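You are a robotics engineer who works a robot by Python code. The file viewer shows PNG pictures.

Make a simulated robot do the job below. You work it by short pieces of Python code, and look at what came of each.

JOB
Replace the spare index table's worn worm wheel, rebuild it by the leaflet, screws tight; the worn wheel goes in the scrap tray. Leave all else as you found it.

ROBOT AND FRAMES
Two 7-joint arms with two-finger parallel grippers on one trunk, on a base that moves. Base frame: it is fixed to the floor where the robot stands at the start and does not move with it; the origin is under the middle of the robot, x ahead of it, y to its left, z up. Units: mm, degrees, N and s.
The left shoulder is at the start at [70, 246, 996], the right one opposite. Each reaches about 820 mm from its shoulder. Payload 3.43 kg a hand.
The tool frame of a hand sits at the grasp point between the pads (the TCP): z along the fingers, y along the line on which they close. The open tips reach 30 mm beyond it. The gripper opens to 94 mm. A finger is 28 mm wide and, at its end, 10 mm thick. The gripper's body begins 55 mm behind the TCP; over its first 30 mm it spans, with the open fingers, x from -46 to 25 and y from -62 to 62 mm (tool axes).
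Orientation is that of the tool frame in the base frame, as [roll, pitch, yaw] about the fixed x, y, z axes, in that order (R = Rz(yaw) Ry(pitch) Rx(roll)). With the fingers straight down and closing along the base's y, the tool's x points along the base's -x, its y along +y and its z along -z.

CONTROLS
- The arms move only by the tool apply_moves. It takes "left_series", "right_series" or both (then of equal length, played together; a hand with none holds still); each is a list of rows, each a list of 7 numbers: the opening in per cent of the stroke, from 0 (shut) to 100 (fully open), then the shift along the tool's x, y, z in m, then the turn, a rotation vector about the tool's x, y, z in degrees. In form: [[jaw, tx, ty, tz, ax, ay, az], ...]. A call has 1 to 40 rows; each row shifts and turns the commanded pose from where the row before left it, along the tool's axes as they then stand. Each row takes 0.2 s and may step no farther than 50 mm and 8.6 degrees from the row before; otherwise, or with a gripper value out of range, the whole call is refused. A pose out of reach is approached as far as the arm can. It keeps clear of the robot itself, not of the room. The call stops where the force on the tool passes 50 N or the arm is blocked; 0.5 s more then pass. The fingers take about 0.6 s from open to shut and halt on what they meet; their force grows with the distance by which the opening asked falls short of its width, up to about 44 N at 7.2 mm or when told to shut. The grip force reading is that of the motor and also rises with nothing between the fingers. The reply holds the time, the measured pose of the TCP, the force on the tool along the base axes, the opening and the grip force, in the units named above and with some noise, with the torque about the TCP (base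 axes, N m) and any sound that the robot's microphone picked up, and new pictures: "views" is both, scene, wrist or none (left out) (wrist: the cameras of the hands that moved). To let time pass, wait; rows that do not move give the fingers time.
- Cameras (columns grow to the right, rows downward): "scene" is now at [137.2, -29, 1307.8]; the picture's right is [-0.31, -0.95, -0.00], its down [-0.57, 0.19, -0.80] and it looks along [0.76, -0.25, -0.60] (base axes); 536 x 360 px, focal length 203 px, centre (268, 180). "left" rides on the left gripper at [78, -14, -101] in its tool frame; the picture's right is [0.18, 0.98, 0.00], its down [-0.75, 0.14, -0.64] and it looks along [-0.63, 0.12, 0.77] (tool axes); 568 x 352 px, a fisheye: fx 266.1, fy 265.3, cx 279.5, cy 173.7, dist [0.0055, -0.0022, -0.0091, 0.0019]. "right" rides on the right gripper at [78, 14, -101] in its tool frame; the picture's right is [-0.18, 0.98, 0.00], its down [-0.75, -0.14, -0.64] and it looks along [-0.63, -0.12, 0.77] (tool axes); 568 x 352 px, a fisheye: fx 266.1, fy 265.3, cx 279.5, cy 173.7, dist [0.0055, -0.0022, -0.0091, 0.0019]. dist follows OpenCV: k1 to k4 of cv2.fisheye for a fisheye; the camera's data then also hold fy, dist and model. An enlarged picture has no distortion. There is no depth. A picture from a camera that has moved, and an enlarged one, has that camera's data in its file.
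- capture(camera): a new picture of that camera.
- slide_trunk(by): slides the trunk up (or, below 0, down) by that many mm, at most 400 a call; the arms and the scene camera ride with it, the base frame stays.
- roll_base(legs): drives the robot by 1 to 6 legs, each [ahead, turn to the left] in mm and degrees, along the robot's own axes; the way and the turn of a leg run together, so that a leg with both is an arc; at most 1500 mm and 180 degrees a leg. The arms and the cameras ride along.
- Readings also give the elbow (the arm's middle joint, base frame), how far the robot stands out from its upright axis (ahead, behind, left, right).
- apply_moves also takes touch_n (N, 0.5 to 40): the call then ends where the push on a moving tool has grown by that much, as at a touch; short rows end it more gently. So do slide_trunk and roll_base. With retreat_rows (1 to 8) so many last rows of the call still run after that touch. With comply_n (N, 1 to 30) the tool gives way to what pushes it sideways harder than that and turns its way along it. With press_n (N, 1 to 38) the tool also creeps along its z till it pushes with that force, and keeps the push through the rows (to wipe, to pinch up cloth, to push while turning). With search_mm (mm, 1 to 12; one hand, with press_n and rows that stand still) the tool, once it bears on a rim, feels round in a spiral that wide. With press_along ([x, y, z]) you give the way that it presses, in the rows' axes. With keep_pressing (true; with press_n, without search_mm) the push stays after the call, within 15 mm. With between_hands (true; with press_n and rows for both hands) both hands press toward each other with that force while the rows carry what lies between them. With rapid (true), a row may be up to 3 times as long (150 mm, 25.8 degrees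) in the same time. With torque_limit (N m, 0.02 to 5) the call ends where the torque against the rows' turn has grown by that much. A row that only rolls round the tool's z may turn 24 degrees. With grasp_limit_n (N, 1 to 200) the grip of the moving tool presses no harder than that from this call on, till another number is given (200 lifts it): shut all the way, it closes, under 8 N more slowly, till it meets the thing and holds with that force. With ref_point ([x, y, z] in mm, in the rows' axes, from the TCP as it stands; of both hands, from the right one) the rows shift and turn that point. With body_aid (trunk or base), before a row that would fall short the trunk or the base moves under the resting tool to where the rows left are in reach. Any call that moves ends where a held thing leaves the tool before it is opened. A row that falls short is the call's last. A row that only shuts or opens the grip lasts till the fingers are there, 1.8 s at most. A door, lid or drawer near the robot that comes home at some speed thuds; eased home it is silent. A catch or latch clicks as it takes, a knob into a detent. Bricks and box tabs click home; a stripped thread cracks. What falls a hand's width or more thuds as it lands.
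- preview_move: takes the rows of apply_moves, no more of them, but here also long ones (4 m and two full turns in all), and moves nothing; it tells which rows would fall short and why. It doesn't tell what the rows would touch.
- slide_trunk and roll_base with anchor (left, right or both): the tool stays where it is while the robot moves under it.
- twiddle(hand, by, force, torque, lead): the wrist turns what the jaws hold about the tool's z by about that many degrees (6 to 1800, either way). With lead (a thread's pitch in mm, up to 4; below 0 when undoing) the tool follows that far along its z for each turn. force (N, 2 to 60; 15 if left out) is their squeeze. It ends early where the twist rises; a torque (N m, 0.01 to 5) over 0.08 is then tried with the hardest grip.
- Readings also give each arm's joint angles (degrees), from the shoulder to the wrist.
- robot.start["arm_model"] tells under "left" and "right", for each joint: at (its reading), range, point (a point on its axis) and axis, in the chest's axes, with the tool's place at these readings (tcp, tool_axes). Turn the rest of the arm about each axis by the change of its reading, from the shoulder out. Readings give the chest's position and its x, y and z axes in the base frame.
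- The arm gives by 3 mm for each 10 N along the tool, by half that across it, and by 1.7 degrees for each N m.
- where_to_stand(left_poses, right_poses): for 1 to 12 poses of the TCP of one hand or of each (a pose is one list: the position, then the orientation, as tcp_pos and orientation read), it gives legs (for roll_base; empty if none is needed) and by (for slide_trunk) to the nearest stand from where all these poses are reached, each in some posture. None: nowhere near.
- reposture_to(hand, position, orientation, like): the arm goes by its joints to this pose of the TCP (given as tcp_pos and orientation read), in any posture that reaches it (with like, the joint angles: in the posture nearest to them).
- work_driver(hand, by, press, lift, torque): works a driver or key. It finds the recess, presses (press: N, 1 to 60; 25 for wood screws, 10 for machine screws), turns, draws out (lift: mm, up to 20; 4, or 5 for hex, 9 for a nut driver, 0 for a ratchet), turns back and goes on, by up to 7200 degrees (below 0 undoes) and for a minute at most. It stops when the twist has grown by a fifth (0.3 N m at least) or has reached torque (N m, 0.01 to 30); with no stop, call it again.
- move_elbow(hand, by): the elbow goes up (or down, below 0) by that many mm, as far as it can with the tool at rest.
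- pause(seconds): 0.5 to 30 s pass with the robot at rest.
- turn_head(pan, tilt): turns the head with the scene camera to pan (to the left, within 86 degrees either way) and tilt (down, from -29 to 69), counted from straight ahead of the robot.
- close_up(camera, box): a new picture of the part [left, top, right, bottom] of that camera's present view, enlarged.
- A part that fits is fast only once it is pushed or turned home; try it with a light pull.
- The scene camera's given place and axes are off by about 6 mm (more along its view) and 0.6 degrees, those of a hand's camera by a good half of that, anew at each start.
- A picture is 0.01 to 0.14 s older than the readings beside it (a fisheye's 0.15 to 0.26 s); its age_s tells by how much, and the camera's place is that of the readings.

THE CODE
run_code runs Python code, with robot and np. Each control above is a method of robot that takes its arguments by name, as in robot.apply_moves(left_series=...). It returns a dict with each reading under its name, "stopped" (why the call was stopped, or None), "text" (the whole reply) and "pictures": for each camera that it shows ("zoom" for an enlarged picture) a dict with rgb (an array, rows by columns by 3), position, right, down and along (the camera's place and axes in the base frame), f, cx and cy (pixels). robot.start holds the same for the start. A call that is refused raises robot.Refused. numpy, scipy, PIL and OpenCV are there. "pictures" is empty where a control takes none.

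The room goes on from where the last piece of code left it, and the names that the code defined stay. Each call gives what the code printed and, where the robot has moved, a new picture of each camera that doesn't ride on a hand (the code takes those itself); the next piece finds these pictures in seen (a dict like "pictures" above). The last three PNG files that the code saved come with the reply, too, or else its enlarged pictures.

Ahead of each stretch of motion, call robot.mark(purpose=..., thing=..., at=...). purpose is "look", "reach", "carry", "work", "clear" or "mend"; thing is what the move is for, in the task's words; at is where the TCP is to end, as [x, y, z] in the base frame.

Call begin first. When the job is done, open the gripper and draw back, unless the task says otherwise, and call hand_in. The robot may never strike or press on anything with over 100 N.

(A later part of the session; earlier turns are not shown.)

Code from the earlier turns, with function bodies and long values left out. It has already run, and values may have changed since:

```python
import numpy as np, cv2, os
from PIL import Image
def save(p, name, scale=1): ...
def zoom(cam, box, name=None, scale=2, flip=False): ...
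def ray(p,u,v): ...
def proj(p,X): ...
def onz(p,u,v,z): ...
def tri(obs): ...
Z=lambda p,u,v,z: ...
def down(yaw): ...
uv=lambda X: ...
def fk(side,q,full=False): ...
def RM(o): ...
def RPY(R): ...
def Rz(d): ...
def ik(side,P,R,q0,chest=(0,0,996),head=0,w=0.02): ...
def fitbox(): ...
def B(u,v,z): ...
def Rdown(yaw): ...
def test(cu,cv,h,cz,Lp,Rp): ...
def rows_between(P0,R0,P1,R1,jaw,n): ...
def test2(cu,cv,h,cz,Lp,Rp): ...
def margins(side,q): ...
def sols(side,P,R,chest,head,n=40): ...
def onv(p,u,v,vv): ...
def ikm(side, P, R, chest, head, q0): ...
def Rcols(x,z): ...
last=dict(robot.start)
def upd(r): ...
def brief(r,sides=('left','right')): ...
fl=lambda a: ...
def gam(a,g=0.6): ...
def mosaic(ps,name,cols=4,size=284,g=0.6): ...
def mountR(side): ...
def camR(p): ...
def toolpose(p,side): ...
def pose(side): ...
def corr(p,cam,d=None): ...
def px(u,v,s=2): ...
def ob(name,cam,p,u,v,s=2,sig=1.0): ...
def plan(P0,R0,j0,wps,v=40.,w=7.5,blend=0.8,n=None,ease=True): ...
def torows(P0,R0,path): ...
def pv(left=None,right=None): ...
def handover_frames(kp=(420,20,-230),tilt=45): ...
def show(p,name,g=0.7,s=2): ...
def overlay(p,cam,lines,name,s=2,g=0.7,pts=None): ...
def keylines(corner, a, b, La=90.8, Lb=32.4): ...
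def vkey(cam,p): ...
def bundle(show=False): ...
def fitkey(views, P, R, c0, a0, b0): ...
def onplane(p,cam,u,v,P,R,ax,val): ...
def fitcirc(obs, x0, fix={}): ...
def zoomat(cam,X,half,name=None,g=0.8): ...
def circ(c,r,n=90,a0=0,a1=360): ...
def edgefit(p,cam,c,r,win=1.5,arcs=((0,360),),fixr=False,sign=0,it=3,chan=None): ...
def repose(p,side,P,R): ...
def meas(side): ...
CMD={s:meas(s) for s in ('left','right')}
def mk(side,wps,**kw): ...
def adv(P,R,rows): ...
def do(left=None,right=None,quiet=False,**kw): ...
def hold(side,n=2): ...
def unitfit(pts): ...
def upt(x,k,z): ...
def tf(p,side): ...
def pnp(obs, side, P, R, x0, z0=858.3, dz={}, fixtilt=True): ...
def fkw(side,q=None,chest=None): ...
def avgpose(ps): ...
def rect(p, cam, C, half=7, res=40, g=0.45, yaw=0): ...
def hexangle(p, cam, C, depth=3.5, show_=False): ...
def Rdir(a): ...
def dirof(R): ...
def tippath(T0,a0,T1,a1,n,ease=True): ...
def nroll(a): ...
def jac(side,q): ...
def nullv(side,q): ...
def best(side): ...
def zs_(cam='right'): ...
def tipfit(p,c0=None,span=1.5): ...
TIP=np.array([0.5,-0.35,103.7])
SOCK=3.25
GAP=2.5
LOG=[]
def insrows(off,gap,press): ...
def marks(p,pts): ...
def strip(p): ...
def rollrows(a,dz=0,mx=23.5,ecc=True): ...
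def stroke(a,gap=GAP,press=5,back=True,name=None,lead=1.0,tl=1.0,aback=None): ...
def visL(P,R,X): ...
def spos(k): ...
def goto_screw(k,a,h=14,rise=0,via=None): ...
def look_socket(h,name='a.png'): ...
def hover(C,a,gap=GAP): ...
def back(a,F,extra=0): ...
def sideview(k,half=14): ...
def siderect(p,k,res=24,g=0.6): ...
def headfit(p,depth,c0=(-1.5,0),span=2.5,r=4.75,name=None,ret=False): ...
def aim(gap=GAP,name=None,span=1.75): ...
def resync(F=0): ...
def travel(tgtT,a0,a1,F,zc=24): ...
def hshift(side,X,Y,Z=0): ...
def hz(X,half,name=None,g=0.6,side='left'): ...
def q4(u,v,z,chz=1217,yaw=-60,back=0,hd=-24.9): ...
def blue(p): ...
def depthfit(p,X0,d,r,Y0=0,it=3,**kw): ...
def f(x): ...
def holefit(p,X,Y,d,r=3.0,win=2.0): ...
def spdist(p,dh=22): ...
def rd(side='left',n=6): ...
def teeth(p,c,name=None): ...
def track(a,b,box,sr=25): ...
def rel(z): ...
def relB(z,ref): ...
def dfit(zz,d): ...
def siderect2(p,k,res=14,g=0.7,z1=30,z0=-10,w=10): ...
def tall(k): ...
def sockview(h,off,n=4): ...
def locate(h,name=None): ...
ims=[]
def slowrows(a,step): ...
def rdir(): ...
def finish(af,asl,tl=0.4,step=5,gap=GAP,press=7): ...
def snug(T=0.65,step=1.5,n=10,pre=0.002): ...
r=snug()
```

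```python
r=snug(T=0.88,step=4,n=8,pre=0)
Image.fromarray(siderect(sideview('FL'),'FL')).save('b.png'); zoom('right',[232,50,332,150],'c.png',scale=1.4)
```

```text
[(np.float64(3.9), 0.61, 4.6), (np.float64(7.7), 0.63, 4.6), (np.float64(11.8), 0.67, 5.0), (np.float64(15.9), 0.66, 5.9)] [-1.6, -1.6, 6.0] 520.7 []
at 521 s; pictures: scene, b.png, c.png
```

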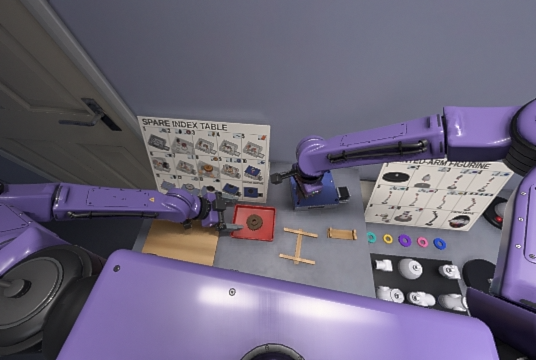

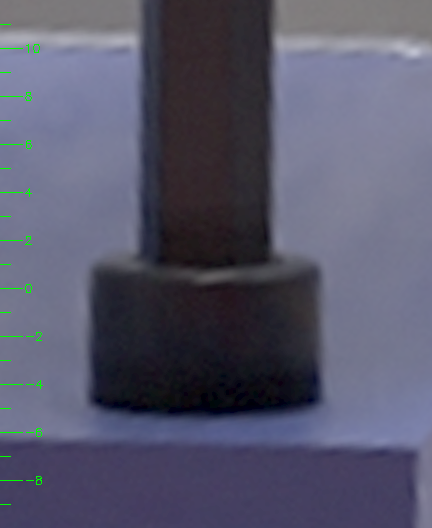

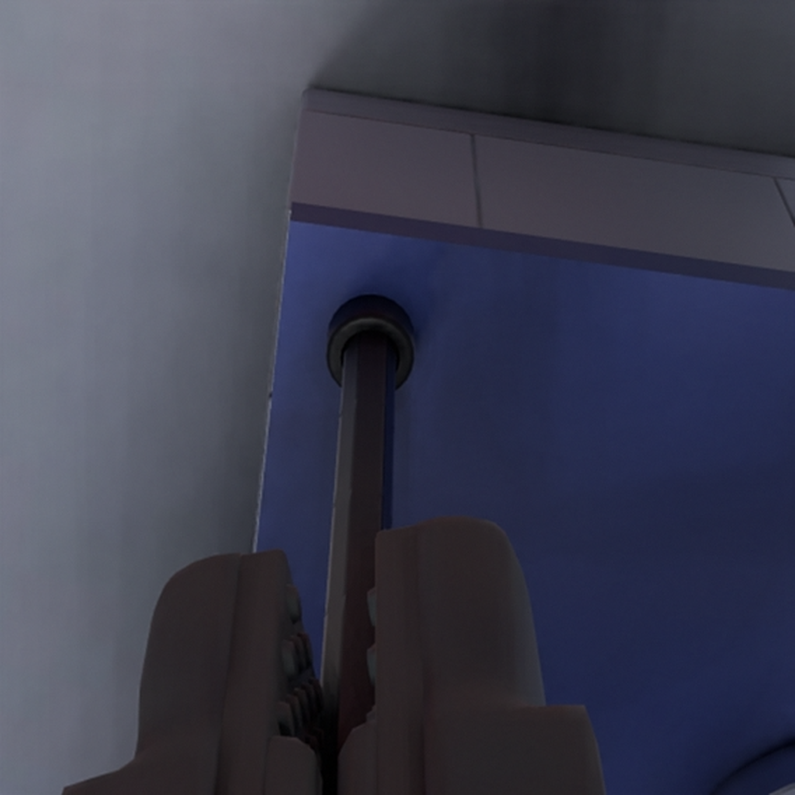

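```python
r=do(right=slowrows(10,5)+hold('right',1),quiet=True); print(r['right_torque'],r['right_grip_width'],r['right_ft_force'],rdir())
resync(r['right_ft_force'][2]); a0=rdir(); CMD['right']=(CMD['right'][0],meas('right')[1])
rows,Pend,cu=travel(spos('BR')+[0,0,4+15],a0,230,r['right_ft_force'][2]); print(len(rows))
robot.mark(purpose='reach',thing='back right screw',at=fl(Pend))
if cu<1018 and r['right_grip_width']<4.8 and pv(right=rows):
    r=do(right=rows,rapid=True); print(r['right_elbow'])
    t,ts=tipfit(zoom('right',[262,52,302,96])); print('tip',t,ts)
    Image.fromarray(tall('BR')).save('a.png')
    C,off=locate(15,'c.png'); Image.fromarray(sockview(15,off)).save('b.png')
```

```text
[-0.05, 0.17, 0.12] 4.3 [-2.3, -0.6, 5.4] 106.92358519093303
max u of hand 1020.6
11
at 522 s; pictures: scene
```

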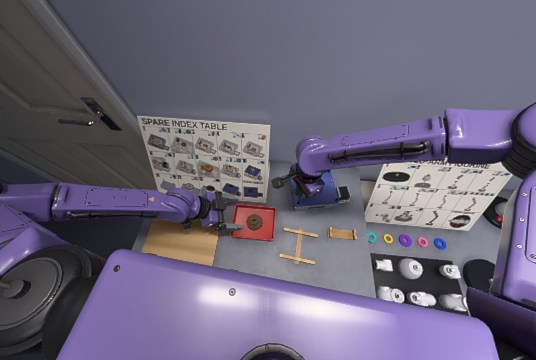

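```python
if pv(right=rows):
    r=do(right=rows,rapid=True); print(r['right_elbow'])
    t,ts=tipfit(zoom('right',[262,52,302,96])); print('tip',t,ts)
    Image.fromarray(np.hstack([tall('FL'),tall('BR')])).save('a.png')
    C,off=locate(15,'c.png'); Image.fromarray(sockview(15,off)).save('b.png')
```

```text
preview 11 rows: every row is in reach
t=524.2 stopped=None
 right: P=[861.9, -451.1, 982.2] O=[-179.7, 0.3, -130.3] F=[-0.3, 0.2, 0.1] T=[0.0, 0.02, -0.03] w=4.2 gf=44.3 q=[92.4, 34.3, 72.9, 86.2, -61.2, -88.1, 2.7]
 {"right joints allow a turn about the tool's z of": [230.0, -180.0], 'robot x, y, heading': [421.9, -83.3, -24.9], 'chest position': [426.9, -81.4, 1257.8]}
   right cmd [ 863.2 -450.   980.7] [ 180.    0. -130.] meas-cmd [-0.9 -0.8  1.9] [ 0.03 -0.38 -0.24] 
[559.5, -567.6, 1259.6]
tip [-1.43 -0.15] 4.55
off [-0.94 -0.37] 4.22
at 524 s; pictures: scene, a.png, c.png, b.png
```

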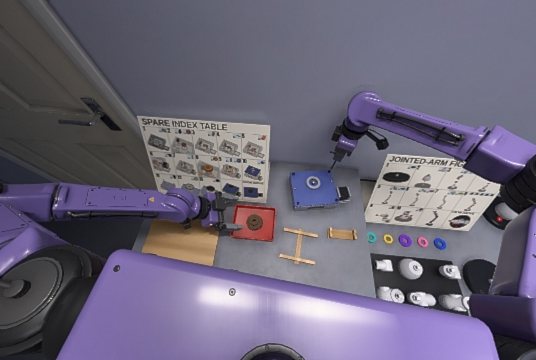

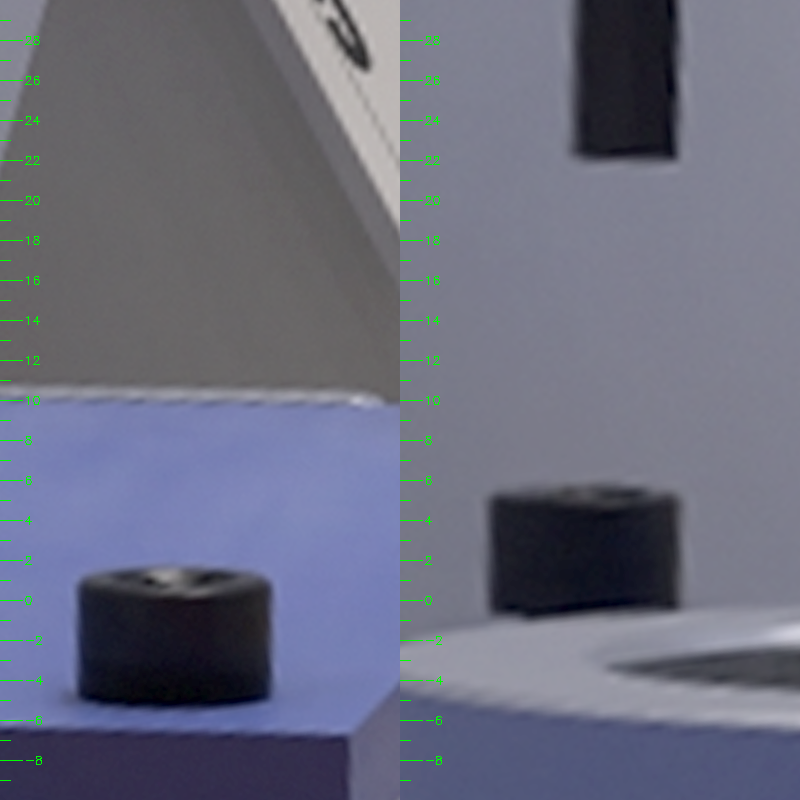

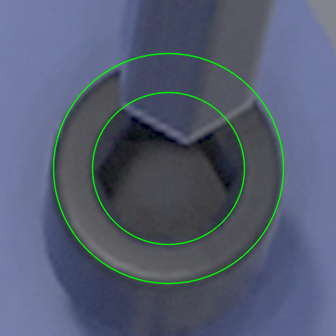

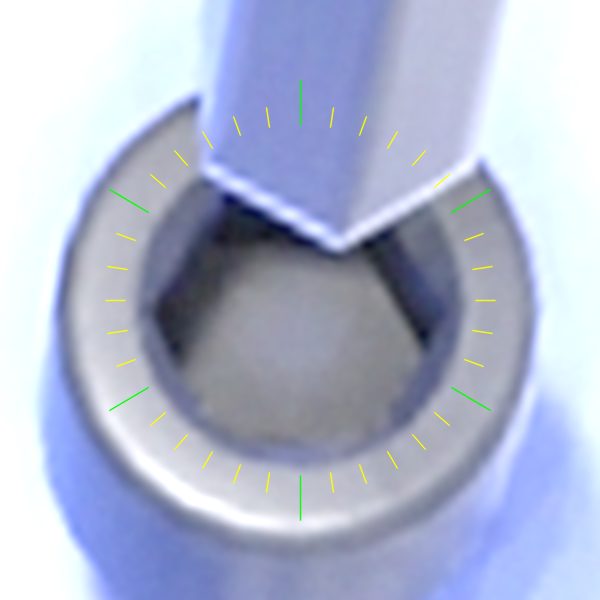

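```python
TIP[:2]=[-1.45,-0.17]
C,off=locate(16.5)
r=hover(C,260); print(aim(name='a.png'),TIP); Image.fromarray(siderect(sideview('BR'),'BR')).save('b.png')
```

```text
off [-2.44 -0.5 ] 4.29
(array([-0.31,  0.62]), np.float64(1.71)) [ -1.45  -0.15 103.7 ]
at 526 s; pictures: scene, a.png, b.png
```

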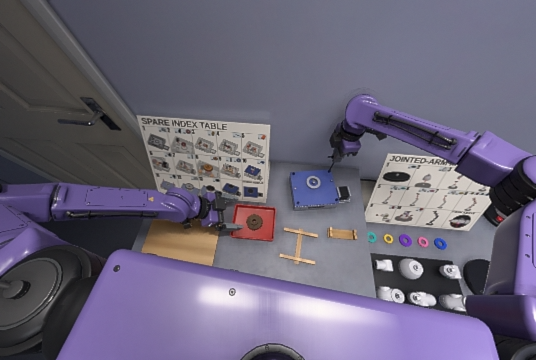

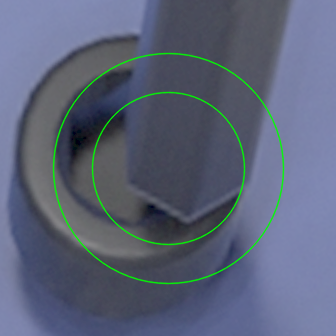

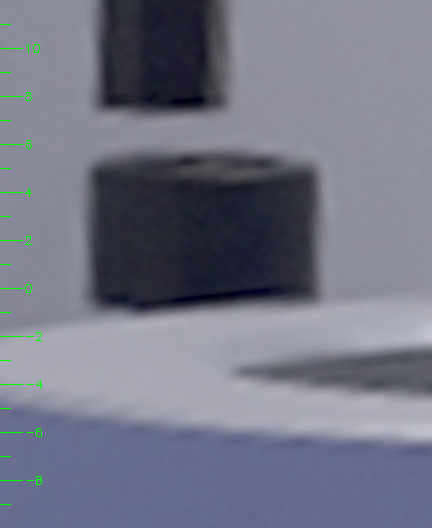

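```python
off,sc=aim(2.3,'a.png',span=3.25); print(off,sc)
if sc>3:
    do(right=[[0,off[0]/1000,off[1]/1000,0,0,0,0]]+hold('right',1),quiet=True)
    print(aim(2.3,'a.png',span=2.5)); Image.fromarray(siderect(sideview('BR'),'BR')).save('b.png')
```

```text
[-1.06  2.12] 3.39
(array([-0.19, -0.12]), np.float64(4.29))
at 527 s; pictures: scene, a.png, b.png
```

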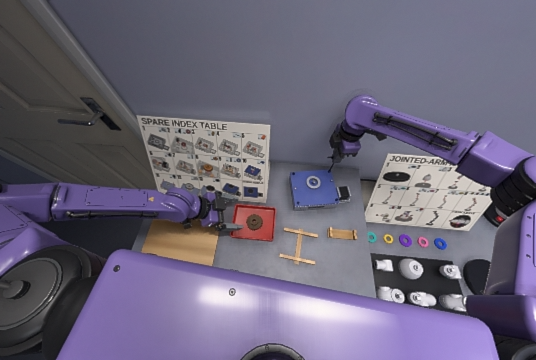

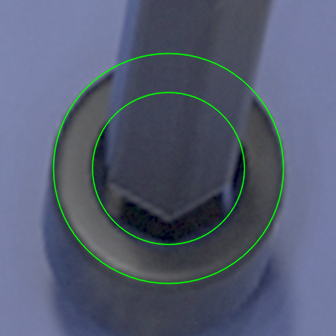

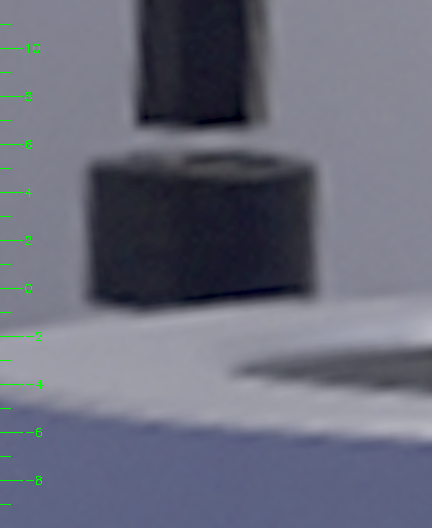

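```python
robot.mark(purpose='work',thing='back right screw',at=fl(CMD['right'][0]+[0,0,-6]))
ims=[]
for i in range(4):
    z=stroke(-180,gap=1.7 if i==0 else GAP,press=6 if i==0 else 5,name='a.png',tl=0.35)
    if z is None: break
    ims.append(siderect(sideview('BR'),'BR',res=14))
if ims: Image.fromarray(np.hstack(ims)).save('b.png')
```

```text
t=529.7 tip=[-1.45 -0.17] aim=[ 0.06 -0.12] F=[-0.62 -2.35  5.33] Tz=0.02 floor=960.98 zread=961.1 in=[-0.38 -0.5 ] w=4.2 q7=144.0 el=1309.4  []
t=535.5 tip=[-1.52 -0.33] aim=[-0.19  0.31] F=[-0.29 -2.1   5.25] Tz=-0.01 floor=960.58 zread=960.8 in=[-0.75 -0.19] w=4.2 q7=144.7 el=1305.3  []
t=541.4 tip=[-1.89 -0.26] aim=[ 0.5  -0.19] F=[-0.27 -1.68  4.58] Tz=0.01 floor=959.91 zread=961.4 in=[-0.63 -0.25] w=4.2 q7=145.0 el=1304.2  []
t=547.3 tip=[-2.17 -0.26] aim=[ 1.06 -1.12] F=[-0.78 -1.48  7.38] Tz=0.03 floor=960.41 zread=960.9 in=[-0.25 -0.62] w=4.2 q7=145.3 el=1299.5  []
at 550 s; pictures: scene, a.png, b.png
```

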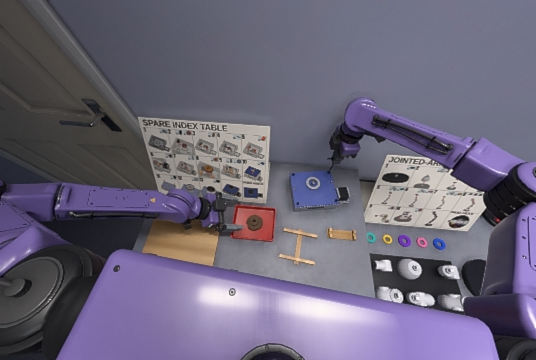

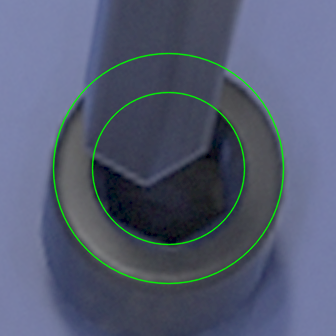

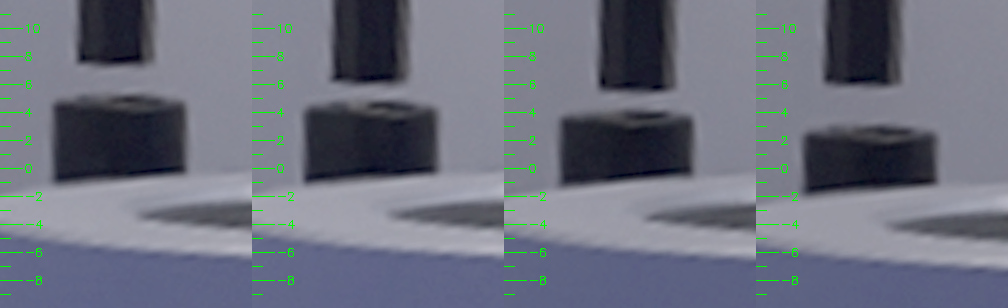

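```python
ims=[]
for i in range(4):
    z=stroke(-180,name='a.png',tl=0.35)
    if z is None: break
    ims.append(siderect(sideview('BR'),'BR',res=14))
if ims: Image.fromarray(np.hstack(ims)).save('b.png')
```

```text
t=553.5 tip=[-2.17 -0.47] aim=[0.   0.62] F=[-0.76 -1.32  5.19] Tz=0.01 floor=959.99 zread=959.6 in=[-0.25 -0.12] w=4.2 q7=145.5 el=1293.5  []
t=559.2 tip=[-2.2  -0.45] aim=[-1.06 -0.19] F=[-0.6  -1.78  5.  ] Tz=0.0 floor=959.49 zread=959.0 in=[-0.38 -0.31] w=4.2 q7=146.1 el=1293.9  []
t=565.1 tip=[-2.34 -0.5 ] aim=[-0.31  0.31] F=[ 0.15 -2.2   5.52] Tz=0.0 floor=959.20 zread=957.9 in=[-0.94 -0.12] w=4.2 q7=146.9 el=1290.3  []
t=571.0 tip=[-2.95 -0.38] aim=[ 0.44 -0.69] F=[-0.85 -1.66 11.2 ] Tz=0.02 floor=961.31 zread=961.3 in=[-0.12 -1.12] w=4.2 q7=147.2 el=1289.3  []
at 574 s; pictures: scene, a.png, b.png
```

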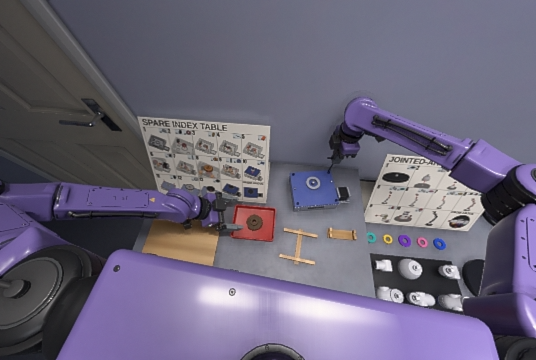

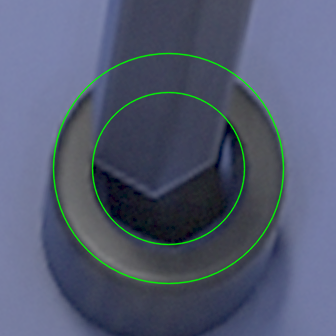

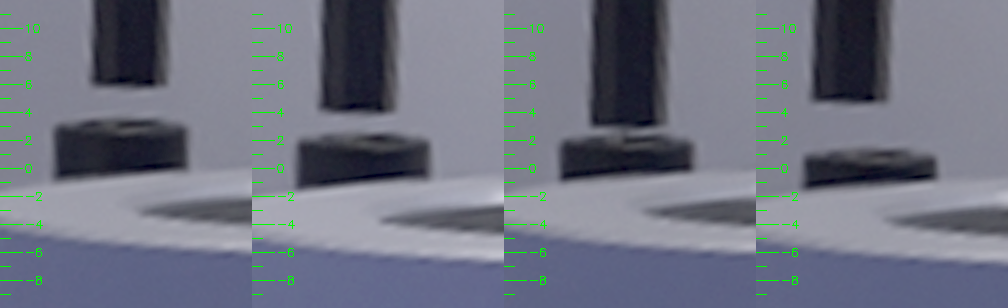

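```python
off,sc=aim(3.8,'a.png',span=2.5); print(off,sc,TIP)
Image.fromarray(sockview(3.8,off)).save('b.png'); Image.fromarray(siderect(sideview('BR'),'BR')).save('c.png')
```

```text
[0.81 0.  ] 4.48 [ -2.95  -0.38 103.7 ]
at 574 s; pictures: a.png, b.png, c.png
```

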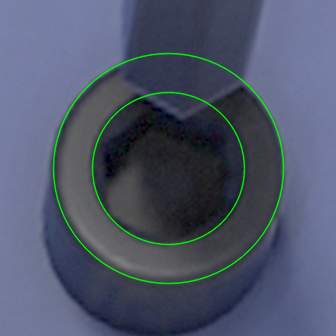

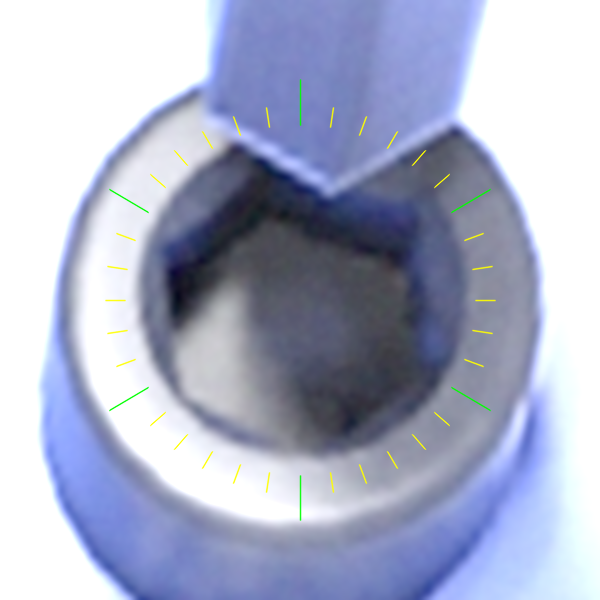

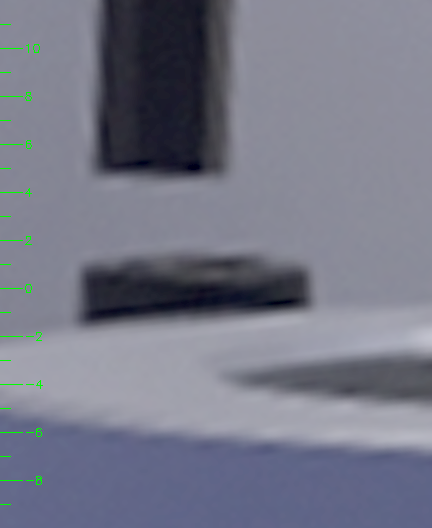

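```python
p=zs_(); print(tipfit(p,c0=(5,-0.4),span=2.5))
zk=zoom('right',[232,60,332,160],'a.png')
pk=corr(tf(zk,'right'),'right')
print(meas('right')[0],CMD['right'][0],last['right_grip_width'])
```

```text
(array([-5.57, -0.74]), np.float64(3.93))
[ 864.32 -449.39  965.37] [ 864.78 -448.03  967.06] 4.2
at 574 s; pictures: a.png
```

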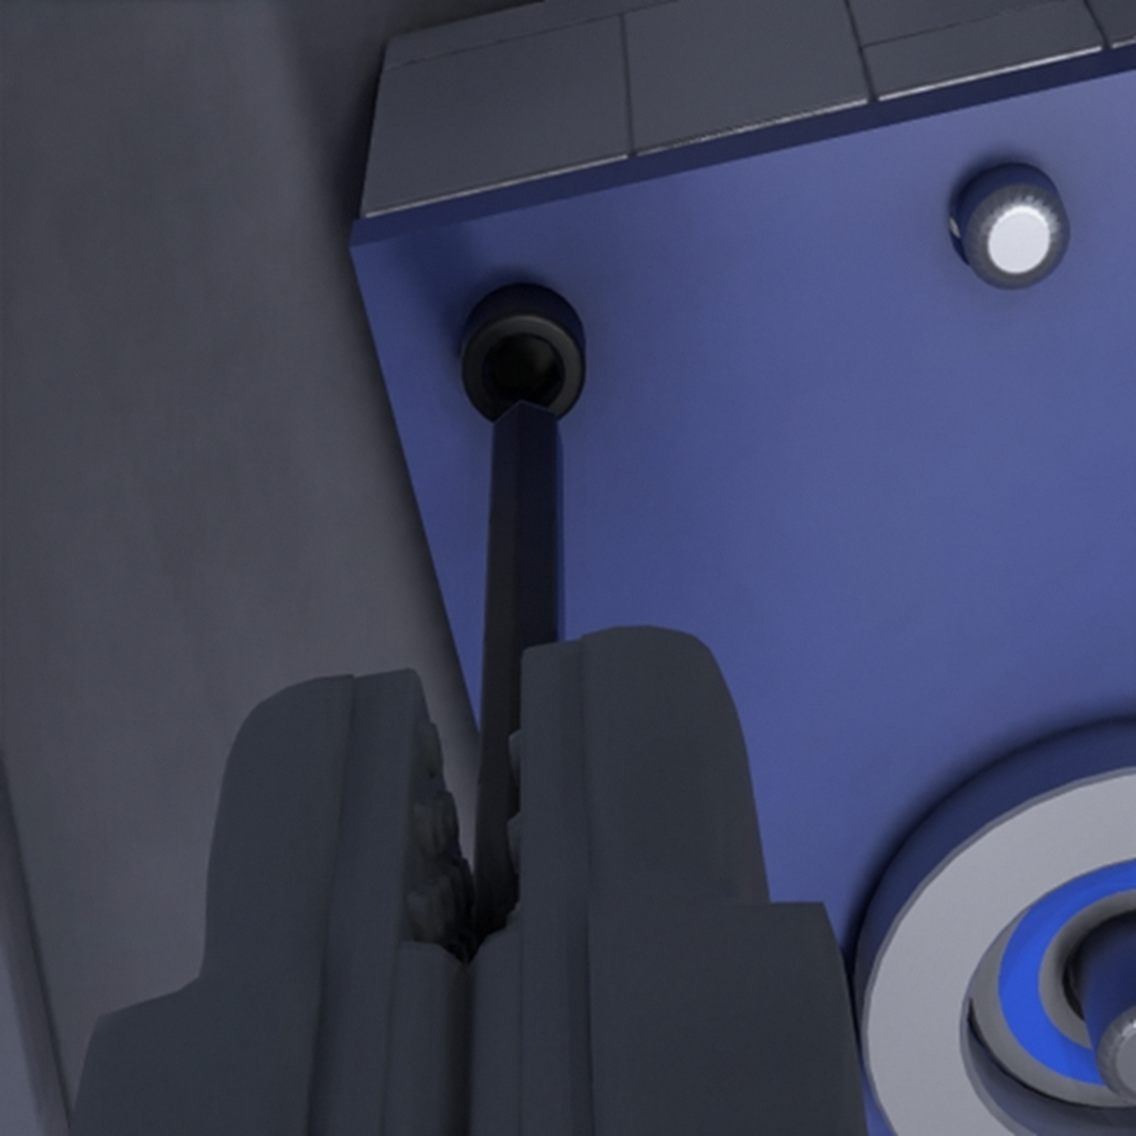

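```python
Chead=np.array([TIP[0]+off[0],TIP[1]+off[1]]); TIP[:2]=[-5.57,-0.74]; d=Chead-TIP[:2]; print(d)
r=do(right=[[0,d[0]/1000,d[1]/1000,0.0013,0,0,0]]+rollrows(-49)+hold('right',1),quiet=True)
off,sc=aim(2.5,'a.png',span=2.75); print(off,sc,TIP,rdir())
Image.fromarray(sockview(2.5,off)).save('b.png'); Image.fromarray(siderect(sideview('BR'),'BR')).save('c.png')
```

```text
[3.43 0.36]
[ 0.5  -0.69] 4.15 [ -5.57  -0.69 103.7 ] 210.87510285150148
at 575 s; pictures: scene, a.png, b.png, c.png
```

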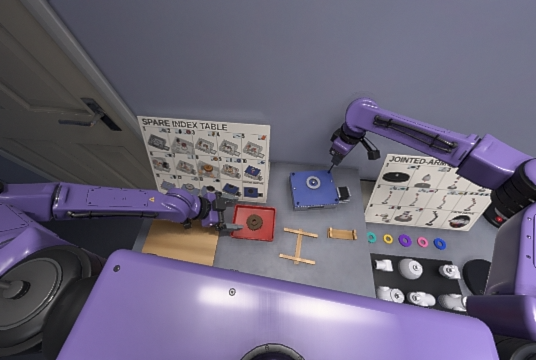

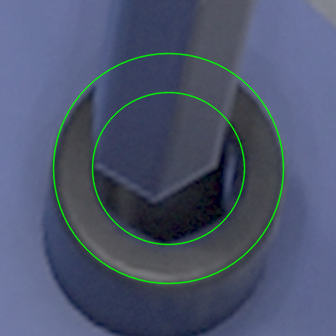

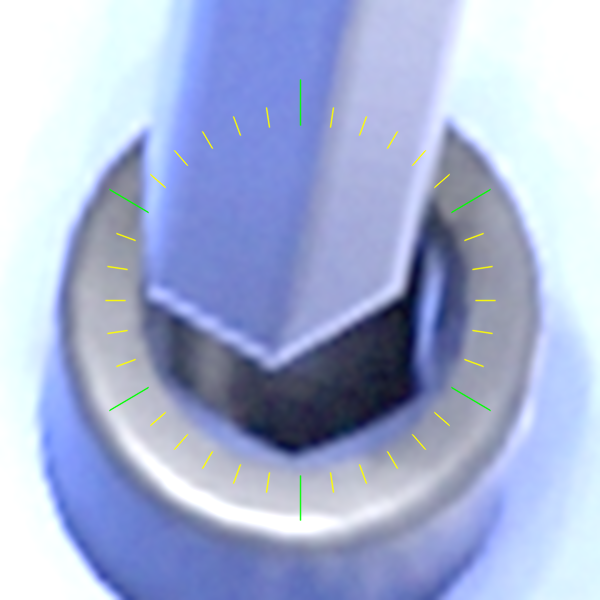

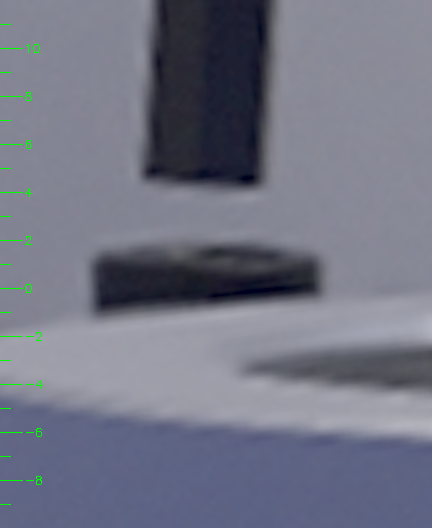

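```python
rows=insrows(np.array([0.25,-0.65]),3.1,4)+[[0,-0.002,0,0,0,0,0]]*3+hold('right',2)
r=do(right=rows,quiet=True); print(r['right_mean force'],r['right_torque'],r['right_tcp_pos'])
o2,sc=headfit(zs_(),TIP[2]-SOCK,c0=(2,-0.5),span=3.5,name='a.png'); print(o2+TIP[:2],sc)
Image.fromarray(siderect(sideview('BR'),'BR')).save('c.png')
```

```text
[-1.83, -1.3, 2.26] [-0.18, 0.2, 0.02] [864.1, -447.8, 958.5]
[-1.94 -0.5 ] 4.68
at 577 s; pictures: scene, a.png, c.png
```

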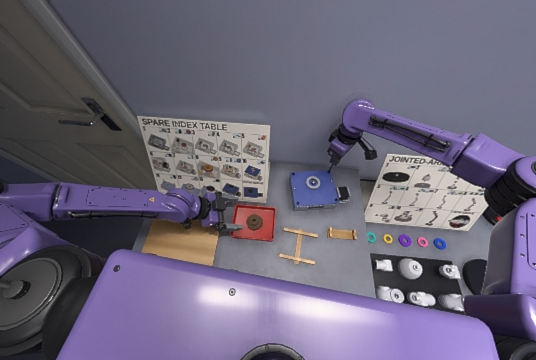

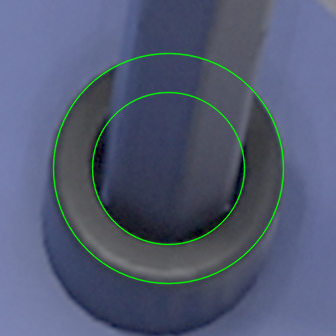

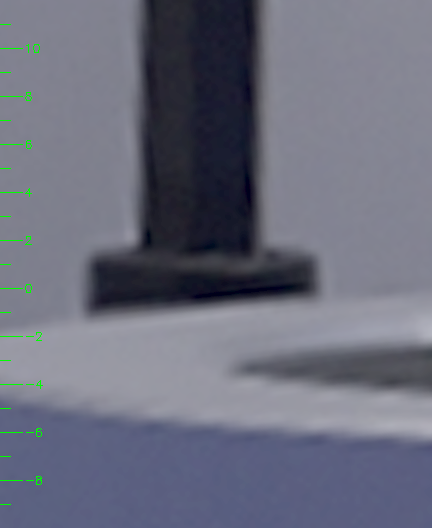

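```python
TIP[:2]=[0.0,-0.45]
def tighten(rows,tl=0.55):
    d0=rdir(); r=do(right=rows,quiet=True,torque_limit=tl)
    print(r['time_s'],r['stopped'],'turned',round((d0-rdir())%360,1),'dir',round(rdir(),1),'F',r['right_ft_force'],'T',r['right_torque'],'w',r['right_grip_width'],{k:v for k,v in r.items() if 'sound' in k or 'hear' in k}); return r
r=tighten([[0,0,0,0.0015,0,0,0]]+slowrows(-30,10)+slowrows(-98,5))
o2,sc=headfit(zs_(),TIP[2]-SOCK,c0=(2,-0.5),span=3.5,name='a.png'); print(o2+TIP[:2],sc)
Image.fromarray(siderect(sideview('BR'),'BR')).save('c.png')
```

```text
582.5 stopped in row 14 (right hand): the torque grew by the amount asked; the commanded pose is now the measured one turned 73.1 dir 137.9 F [-0.3, -1.4, 0.2] T [-0.07, 0.12, 0.28] w 4.6 {}
[-0.62  0.  ] 5.19
at 583 s; pictures: scene, a.png, c.png
```

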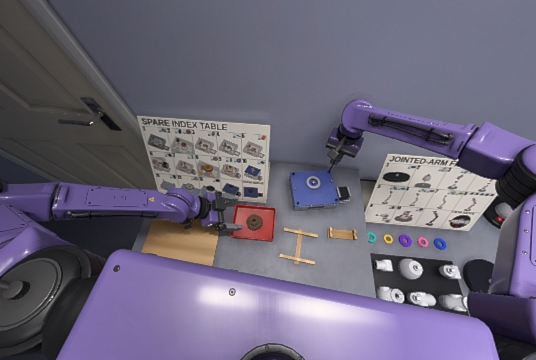

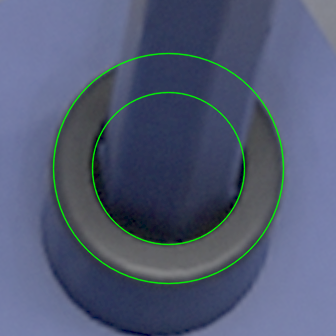

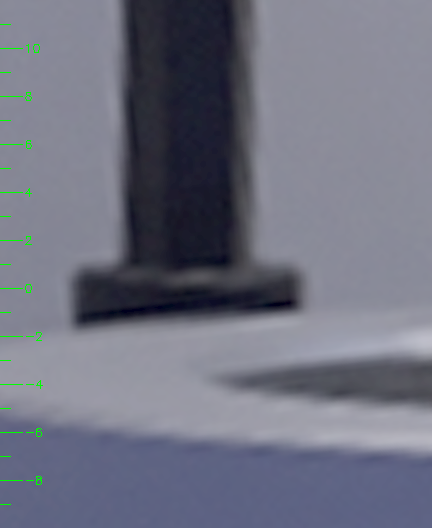

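```python
TIP[:2]=[-0.6,-0.1]
r=snug(T=0.62,step=4,n=3,pre=0.002)
def unload():
    a=4+(last['right_grip_width']-4.25)*4
    r=do(right=slowrows(a,5)+hold('right',1),quiet=True); print('unload',round(a,1),r['right_torque'],r['right_grip_width'],r['right_ft_force'],rdir())
    resync(r['right_ft_force'][2]); CMD['right']=(CMD['right'][0],meas('right')[1]); return r
def nextscrew(k,a1,a0=None,h=16):
    rows,Pend,cu=travel(spos(k)+[0,0,4+h-1.5],rdir() if a0 is None else a0,a1,last['right_ft_force'][2])
    robot.mark(purpose='reach',thing={'F':'front','B':'back'}[k[0]]+{'L':' left','R':' right'}[k[1]]+' screw',at=fl(Pend))
    if cu<1024 and pv(right=rows):
        r=do(right=rows,rapid=True); print(r['right_elbow'])
        t,ts=tipfit(zoom('right',[262,52,302,96]),span=2.5); print('tip',t,ts)
        if ts>2.8: TIP[:2]=t
        Image.fromarray(tall(k)).save('a.png')
        C,off=locate(h,'c.png'); Image.fromarray(sockview(h,off)).save('b.png')
r=unload()
rows,Pend,cu=travel(spos('FR')+[0,0,18.5],rdir(),390,last['right_ft_force'][2])
```

```text
[(np.float64(3.3), 0.62, 4.5), (np.float64(7.2), 0.61, 4.5), (np.float64(11.4), 0.63, 4.7)] [-1.8, -0.9, 3.3] 584.4 []
unload 5.8 [-0.08, 0.1, 0.15] 4.5 [-1.6, -0.4, 4.2] 131.2127208361705
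max u of hand 1014.7
at 585 s; pictures: scene
```

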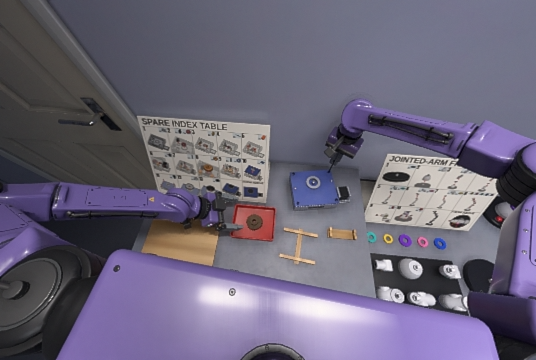

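```python
P,R=CMD['right']; us=[]
for row in rows:
    P,R=adv(P,R,[row]); us.append(round(max(uv(P+R@np.array([x,y,0]))[0] for x,y in [(108,5),(100,33),(100,-20)])))
print(us)
if max(us)<1012: nextscrew('FR',390)
```

```text
[894, 894, 894, 872, 873, 889, 910, 935, 959, 979, 991, 994, 990, 979, 965, 944, 940, 940]
max u of hand 1014.7
preview 18 rows: every row is in reach
t=589.1 stopped=None
 right: P=[749.4, -428.4, 978.6] O=[180.0, -0.2, 30.0] F=[-0.2, -0.1, -0.9] T=[0.01, 0.0, -0.03] w=4.4 gf=44.0 q=[75.1, 53.5, 91.7, 115.6, -70.9, -101.7, -140.6]
 {"right joints allow a turn about the tool's z of": [320.0, -30.0], 'robot x, y, heading': [421.9, -83.3, -24.9], 'chest position': [426.4, -82.0, 1256.5]}
   right cmd [ 749.3 -427.6  980.2] [180.   0.  30.] meas-cmd [-0.2 -0.1 -1.7] [ 0.12 -0.23  0.02] 
[465.9, -607.8, 1204.9]
tip [-0.17 -0.2 ] 4.35
off [-0.44 -1.94] 4.37
at 589 s; pictures: scene, a.png, c.png, b.png
```

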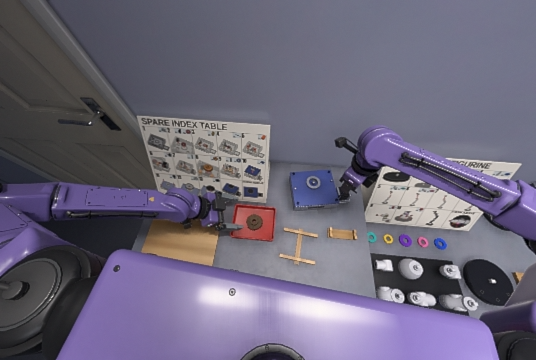

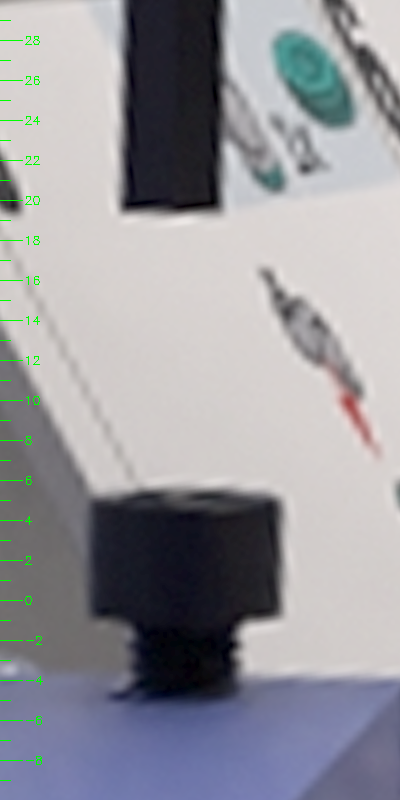

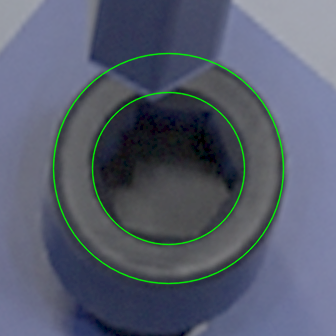

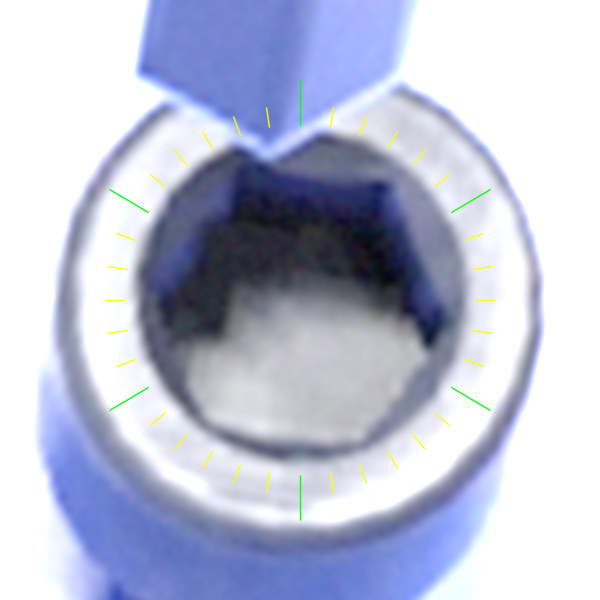

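```python
C,off=locate(14.3)
r=hover(C,417); print(r['right_joint angles'],r['right_elbow'])
off,sc=aim(name='a.png',span=3.0); print(off,sc,TIP); Image.fromarray(siderect(sideview('FR'),'FR')).save('b.png'); Image.fromarray(sockview(2.5,off)).save('c.png')
```

```text
off [ 0.19 -1.81] 4.46
[72.1, 53.0, 93.2, 115.0, -72.9, -101.7, -167.7] [469.9, -605.5, 1196.8]
[-0.19  0.38] 3.16 [ -0.36  -0.2  103.7 ]
at 590 s; pictures: scene, a.png, b.png, c.png
```

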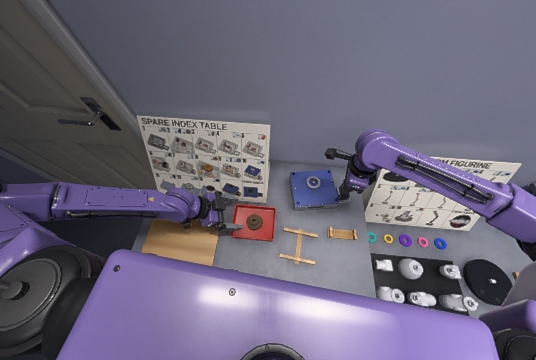

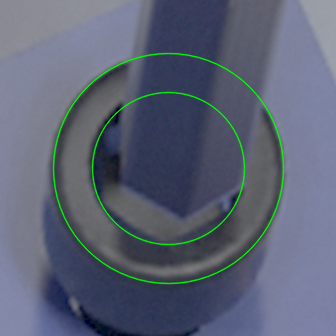

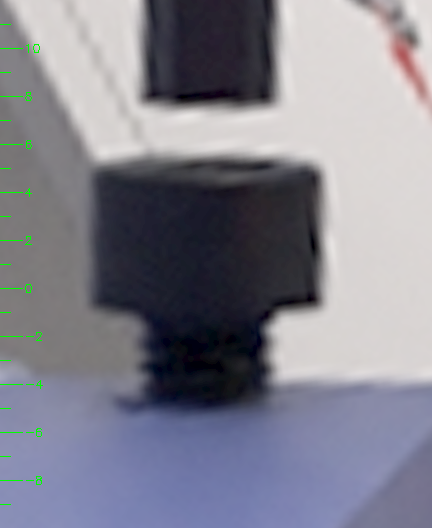

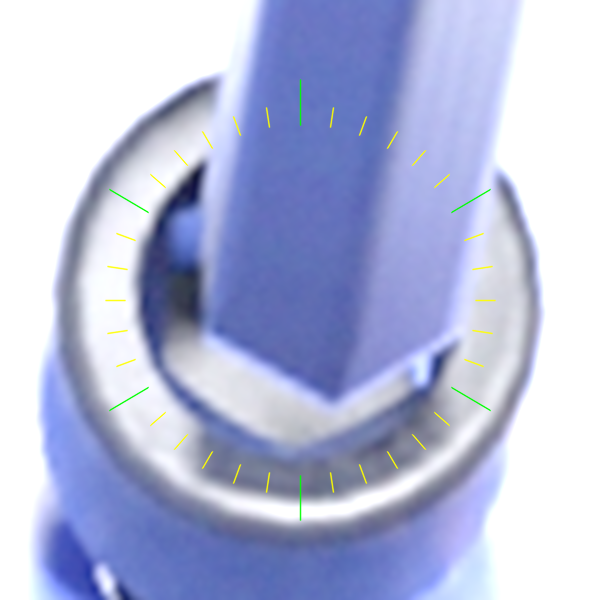

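```python
robot.mark(purpose='work',thing='front right screw',at=fl(CMD['right'][0]+[0,0,-7]))
def run_in(k,a,n,gap0=GAP):
    ims=[]
    for i in range(n):
        z0=CMD['right'][0][2]
        z=stroke(-a,gap=gap0 if i==0 else GAP,press=5,name='a.png',tl=0.35)
        if z is None: break
        ims.append(siderect(sideview(k),k,res=14))
        if len(LOG)>1 and i and LOG[-1]>LOG[-2]+0.9: print('shallow?'); break
    if ims: Image.fromarray(np.hstack(ims)).save('b.png')
run_in('FR',304,4,2.7)
```

```text
t=594.4 tip=[-0.41 -0.2 ] aim=[-0.19  0.38] F=[ 0.48 -0.19  6.68] Tz=0.01 floor=962.32 zread=960.8 in=[-0.12 -0.19] w=4.4 q7=131.9 el=1249.0  []
t=602.4 tip=[-0.48 -0.34] aim=[-0.31 -0.38] F=[0.94 0.13 5.27] Tz=-0.02 floor=961.59 zread=959.8 in=[-0.25  0.  ] w=4.4 q7=132.8 el=1246.0  []
t=610.2 tip=[-0.62 -0.29] aim=[-0.19 -0.19] F=[ 1.19 -0.49  4.5 ] Tz=0.01 floor=960.53 zread=959.1 in=[-0.31  0.31] w=4.4 q7=133.0 el=1236.3  []
t=618.0 tip=[-0.76 -0.22] aim=[0.   0.19] F=[0.55 0.09 7.21] Tz=-0.03 floor=960.62 zread=957.8 in=[-0.25  0.25] w=4.4 q7=133.0 el=1232.6  []
at 622 s; pictures: scene, a.png, b.png
```

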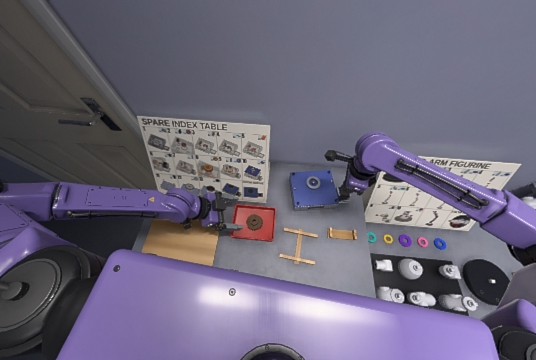

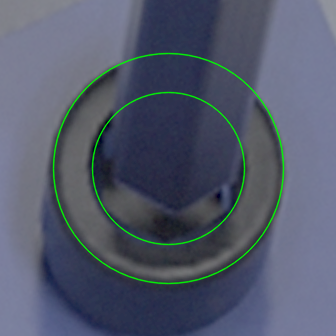

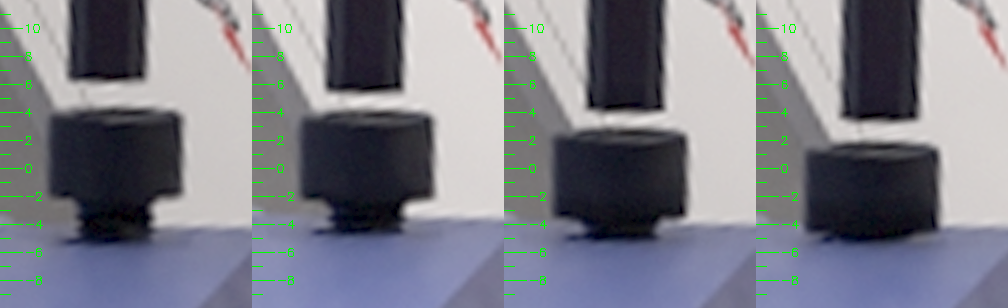

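```python
r=finish(215,110,tl=0.57,gap=2.2,press=6)
Image.fromarray(siderect(sideview('FR'),'FR')).save('b.png')
```

```text
37 rows, aim [0.75 0.06]
631.3 stopped in row 36 (right hand): the torque grew by the amount asked; the commanded pose is now the measured one turned 312.3 F [0.2, -0.4, 1.0] T [-0.03, 0.1, 0.29] w 4.2 {}
at 631 s; pictures: scene, a.png, b.png
```

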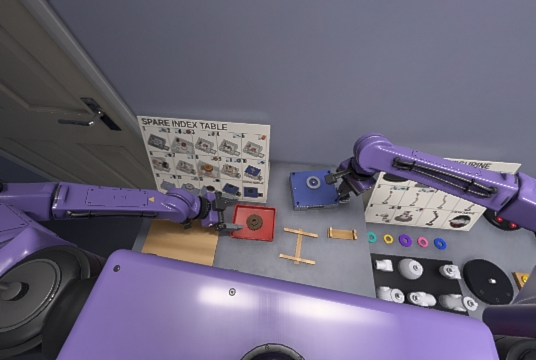

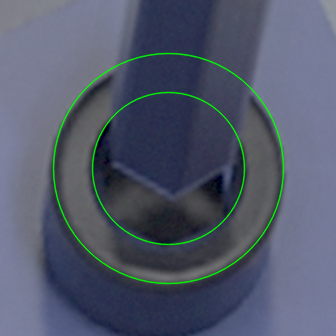

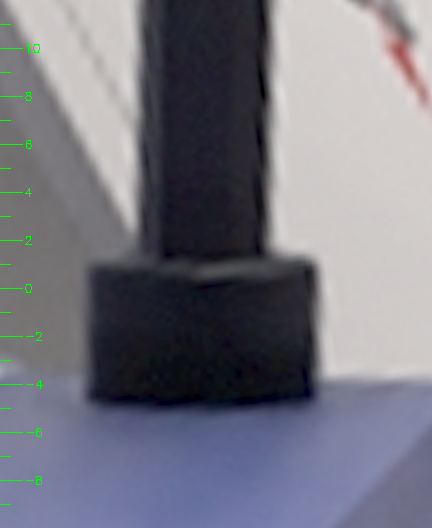

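```python
r=snug(T=0.63,step=4,n=3,pre=0.002)
r=unload()
nextscrew('BL',261)
```

```text
[(np.float64(3.3), 0.59, 4.6), (np.float64(7.1), 0.65, 4.6)] [1.4, 0.7, 5.7] 632.5 []
unload 5.4 [-0.03, 0.0, 0.09] 4.3 [0.6, -0.2, 5.8] 101.63694460166829
max u of hand 996.0
preview 13 rows: every row is in reach
t=636.2 stopped=None
 right: P=[888.1, -314.2, 981.1] O=[-179.8, 0.3, -99.0] F=[0.2, -0.4, 0.2] T=[0.0, -0.03, 0.0] w=4.2 gf=44.2 q=[75.0, 17.7, 95.0, 82.2, -70.2, -106.8, -7.7]
 {"right joints allow a turn about the tool's z of": [230.0, -170.0], 'robot x, y, heading': [421.9, -83.3, -24.9], 'chest position': [426.0, -81.6, 1258.3]}
   right cmd [ 888.7 -313.1  980.2] [-180.    0.  -99.] meas-cmd [ 0.1 -0.2  0.5] [ 0.25 -0.19 -0.02] 
[612.4, -504.6, 1186.9]
tip [-0.73 -0.06] 4.55
off [-2.   -0.38] 4.34
at 636 s; pictures: scene, a.png, c.png, b.png
```

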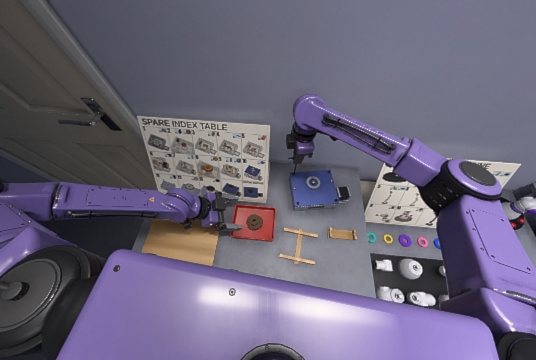

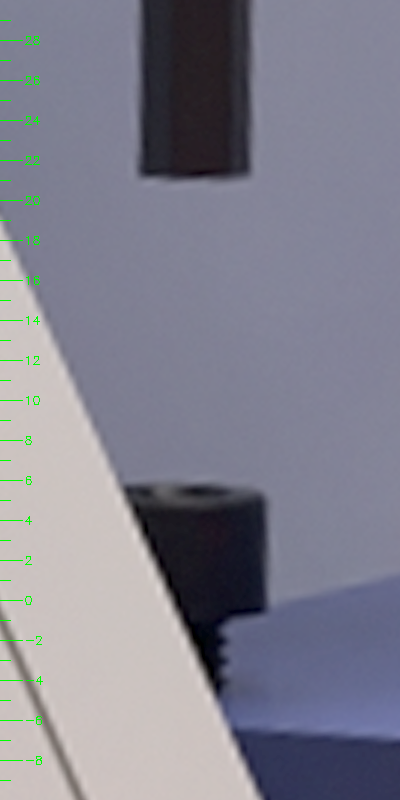

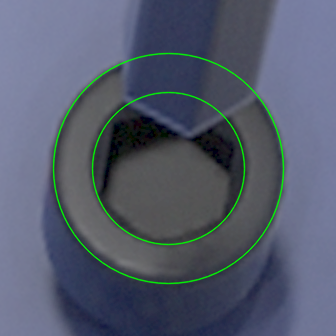

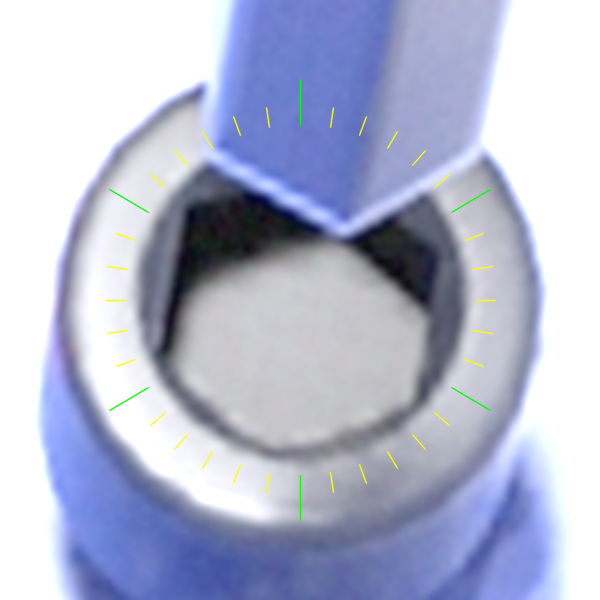

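```python
C,off=locate(15.7)
r=hover(C,251.6)
off,sc=aim(name='a.png',span=3.0); print(off,sc,TIP); Image.fromarray(siderect(sideview('BL'),'BL')).save('b.png')
```

```text
off [-1.94 -0.38] 4.37
[1.19 0.  ] 4.43 [ -0.73  -0.06 103.7 ]
at 637 s; pictures: scene, a.png, b.png
```

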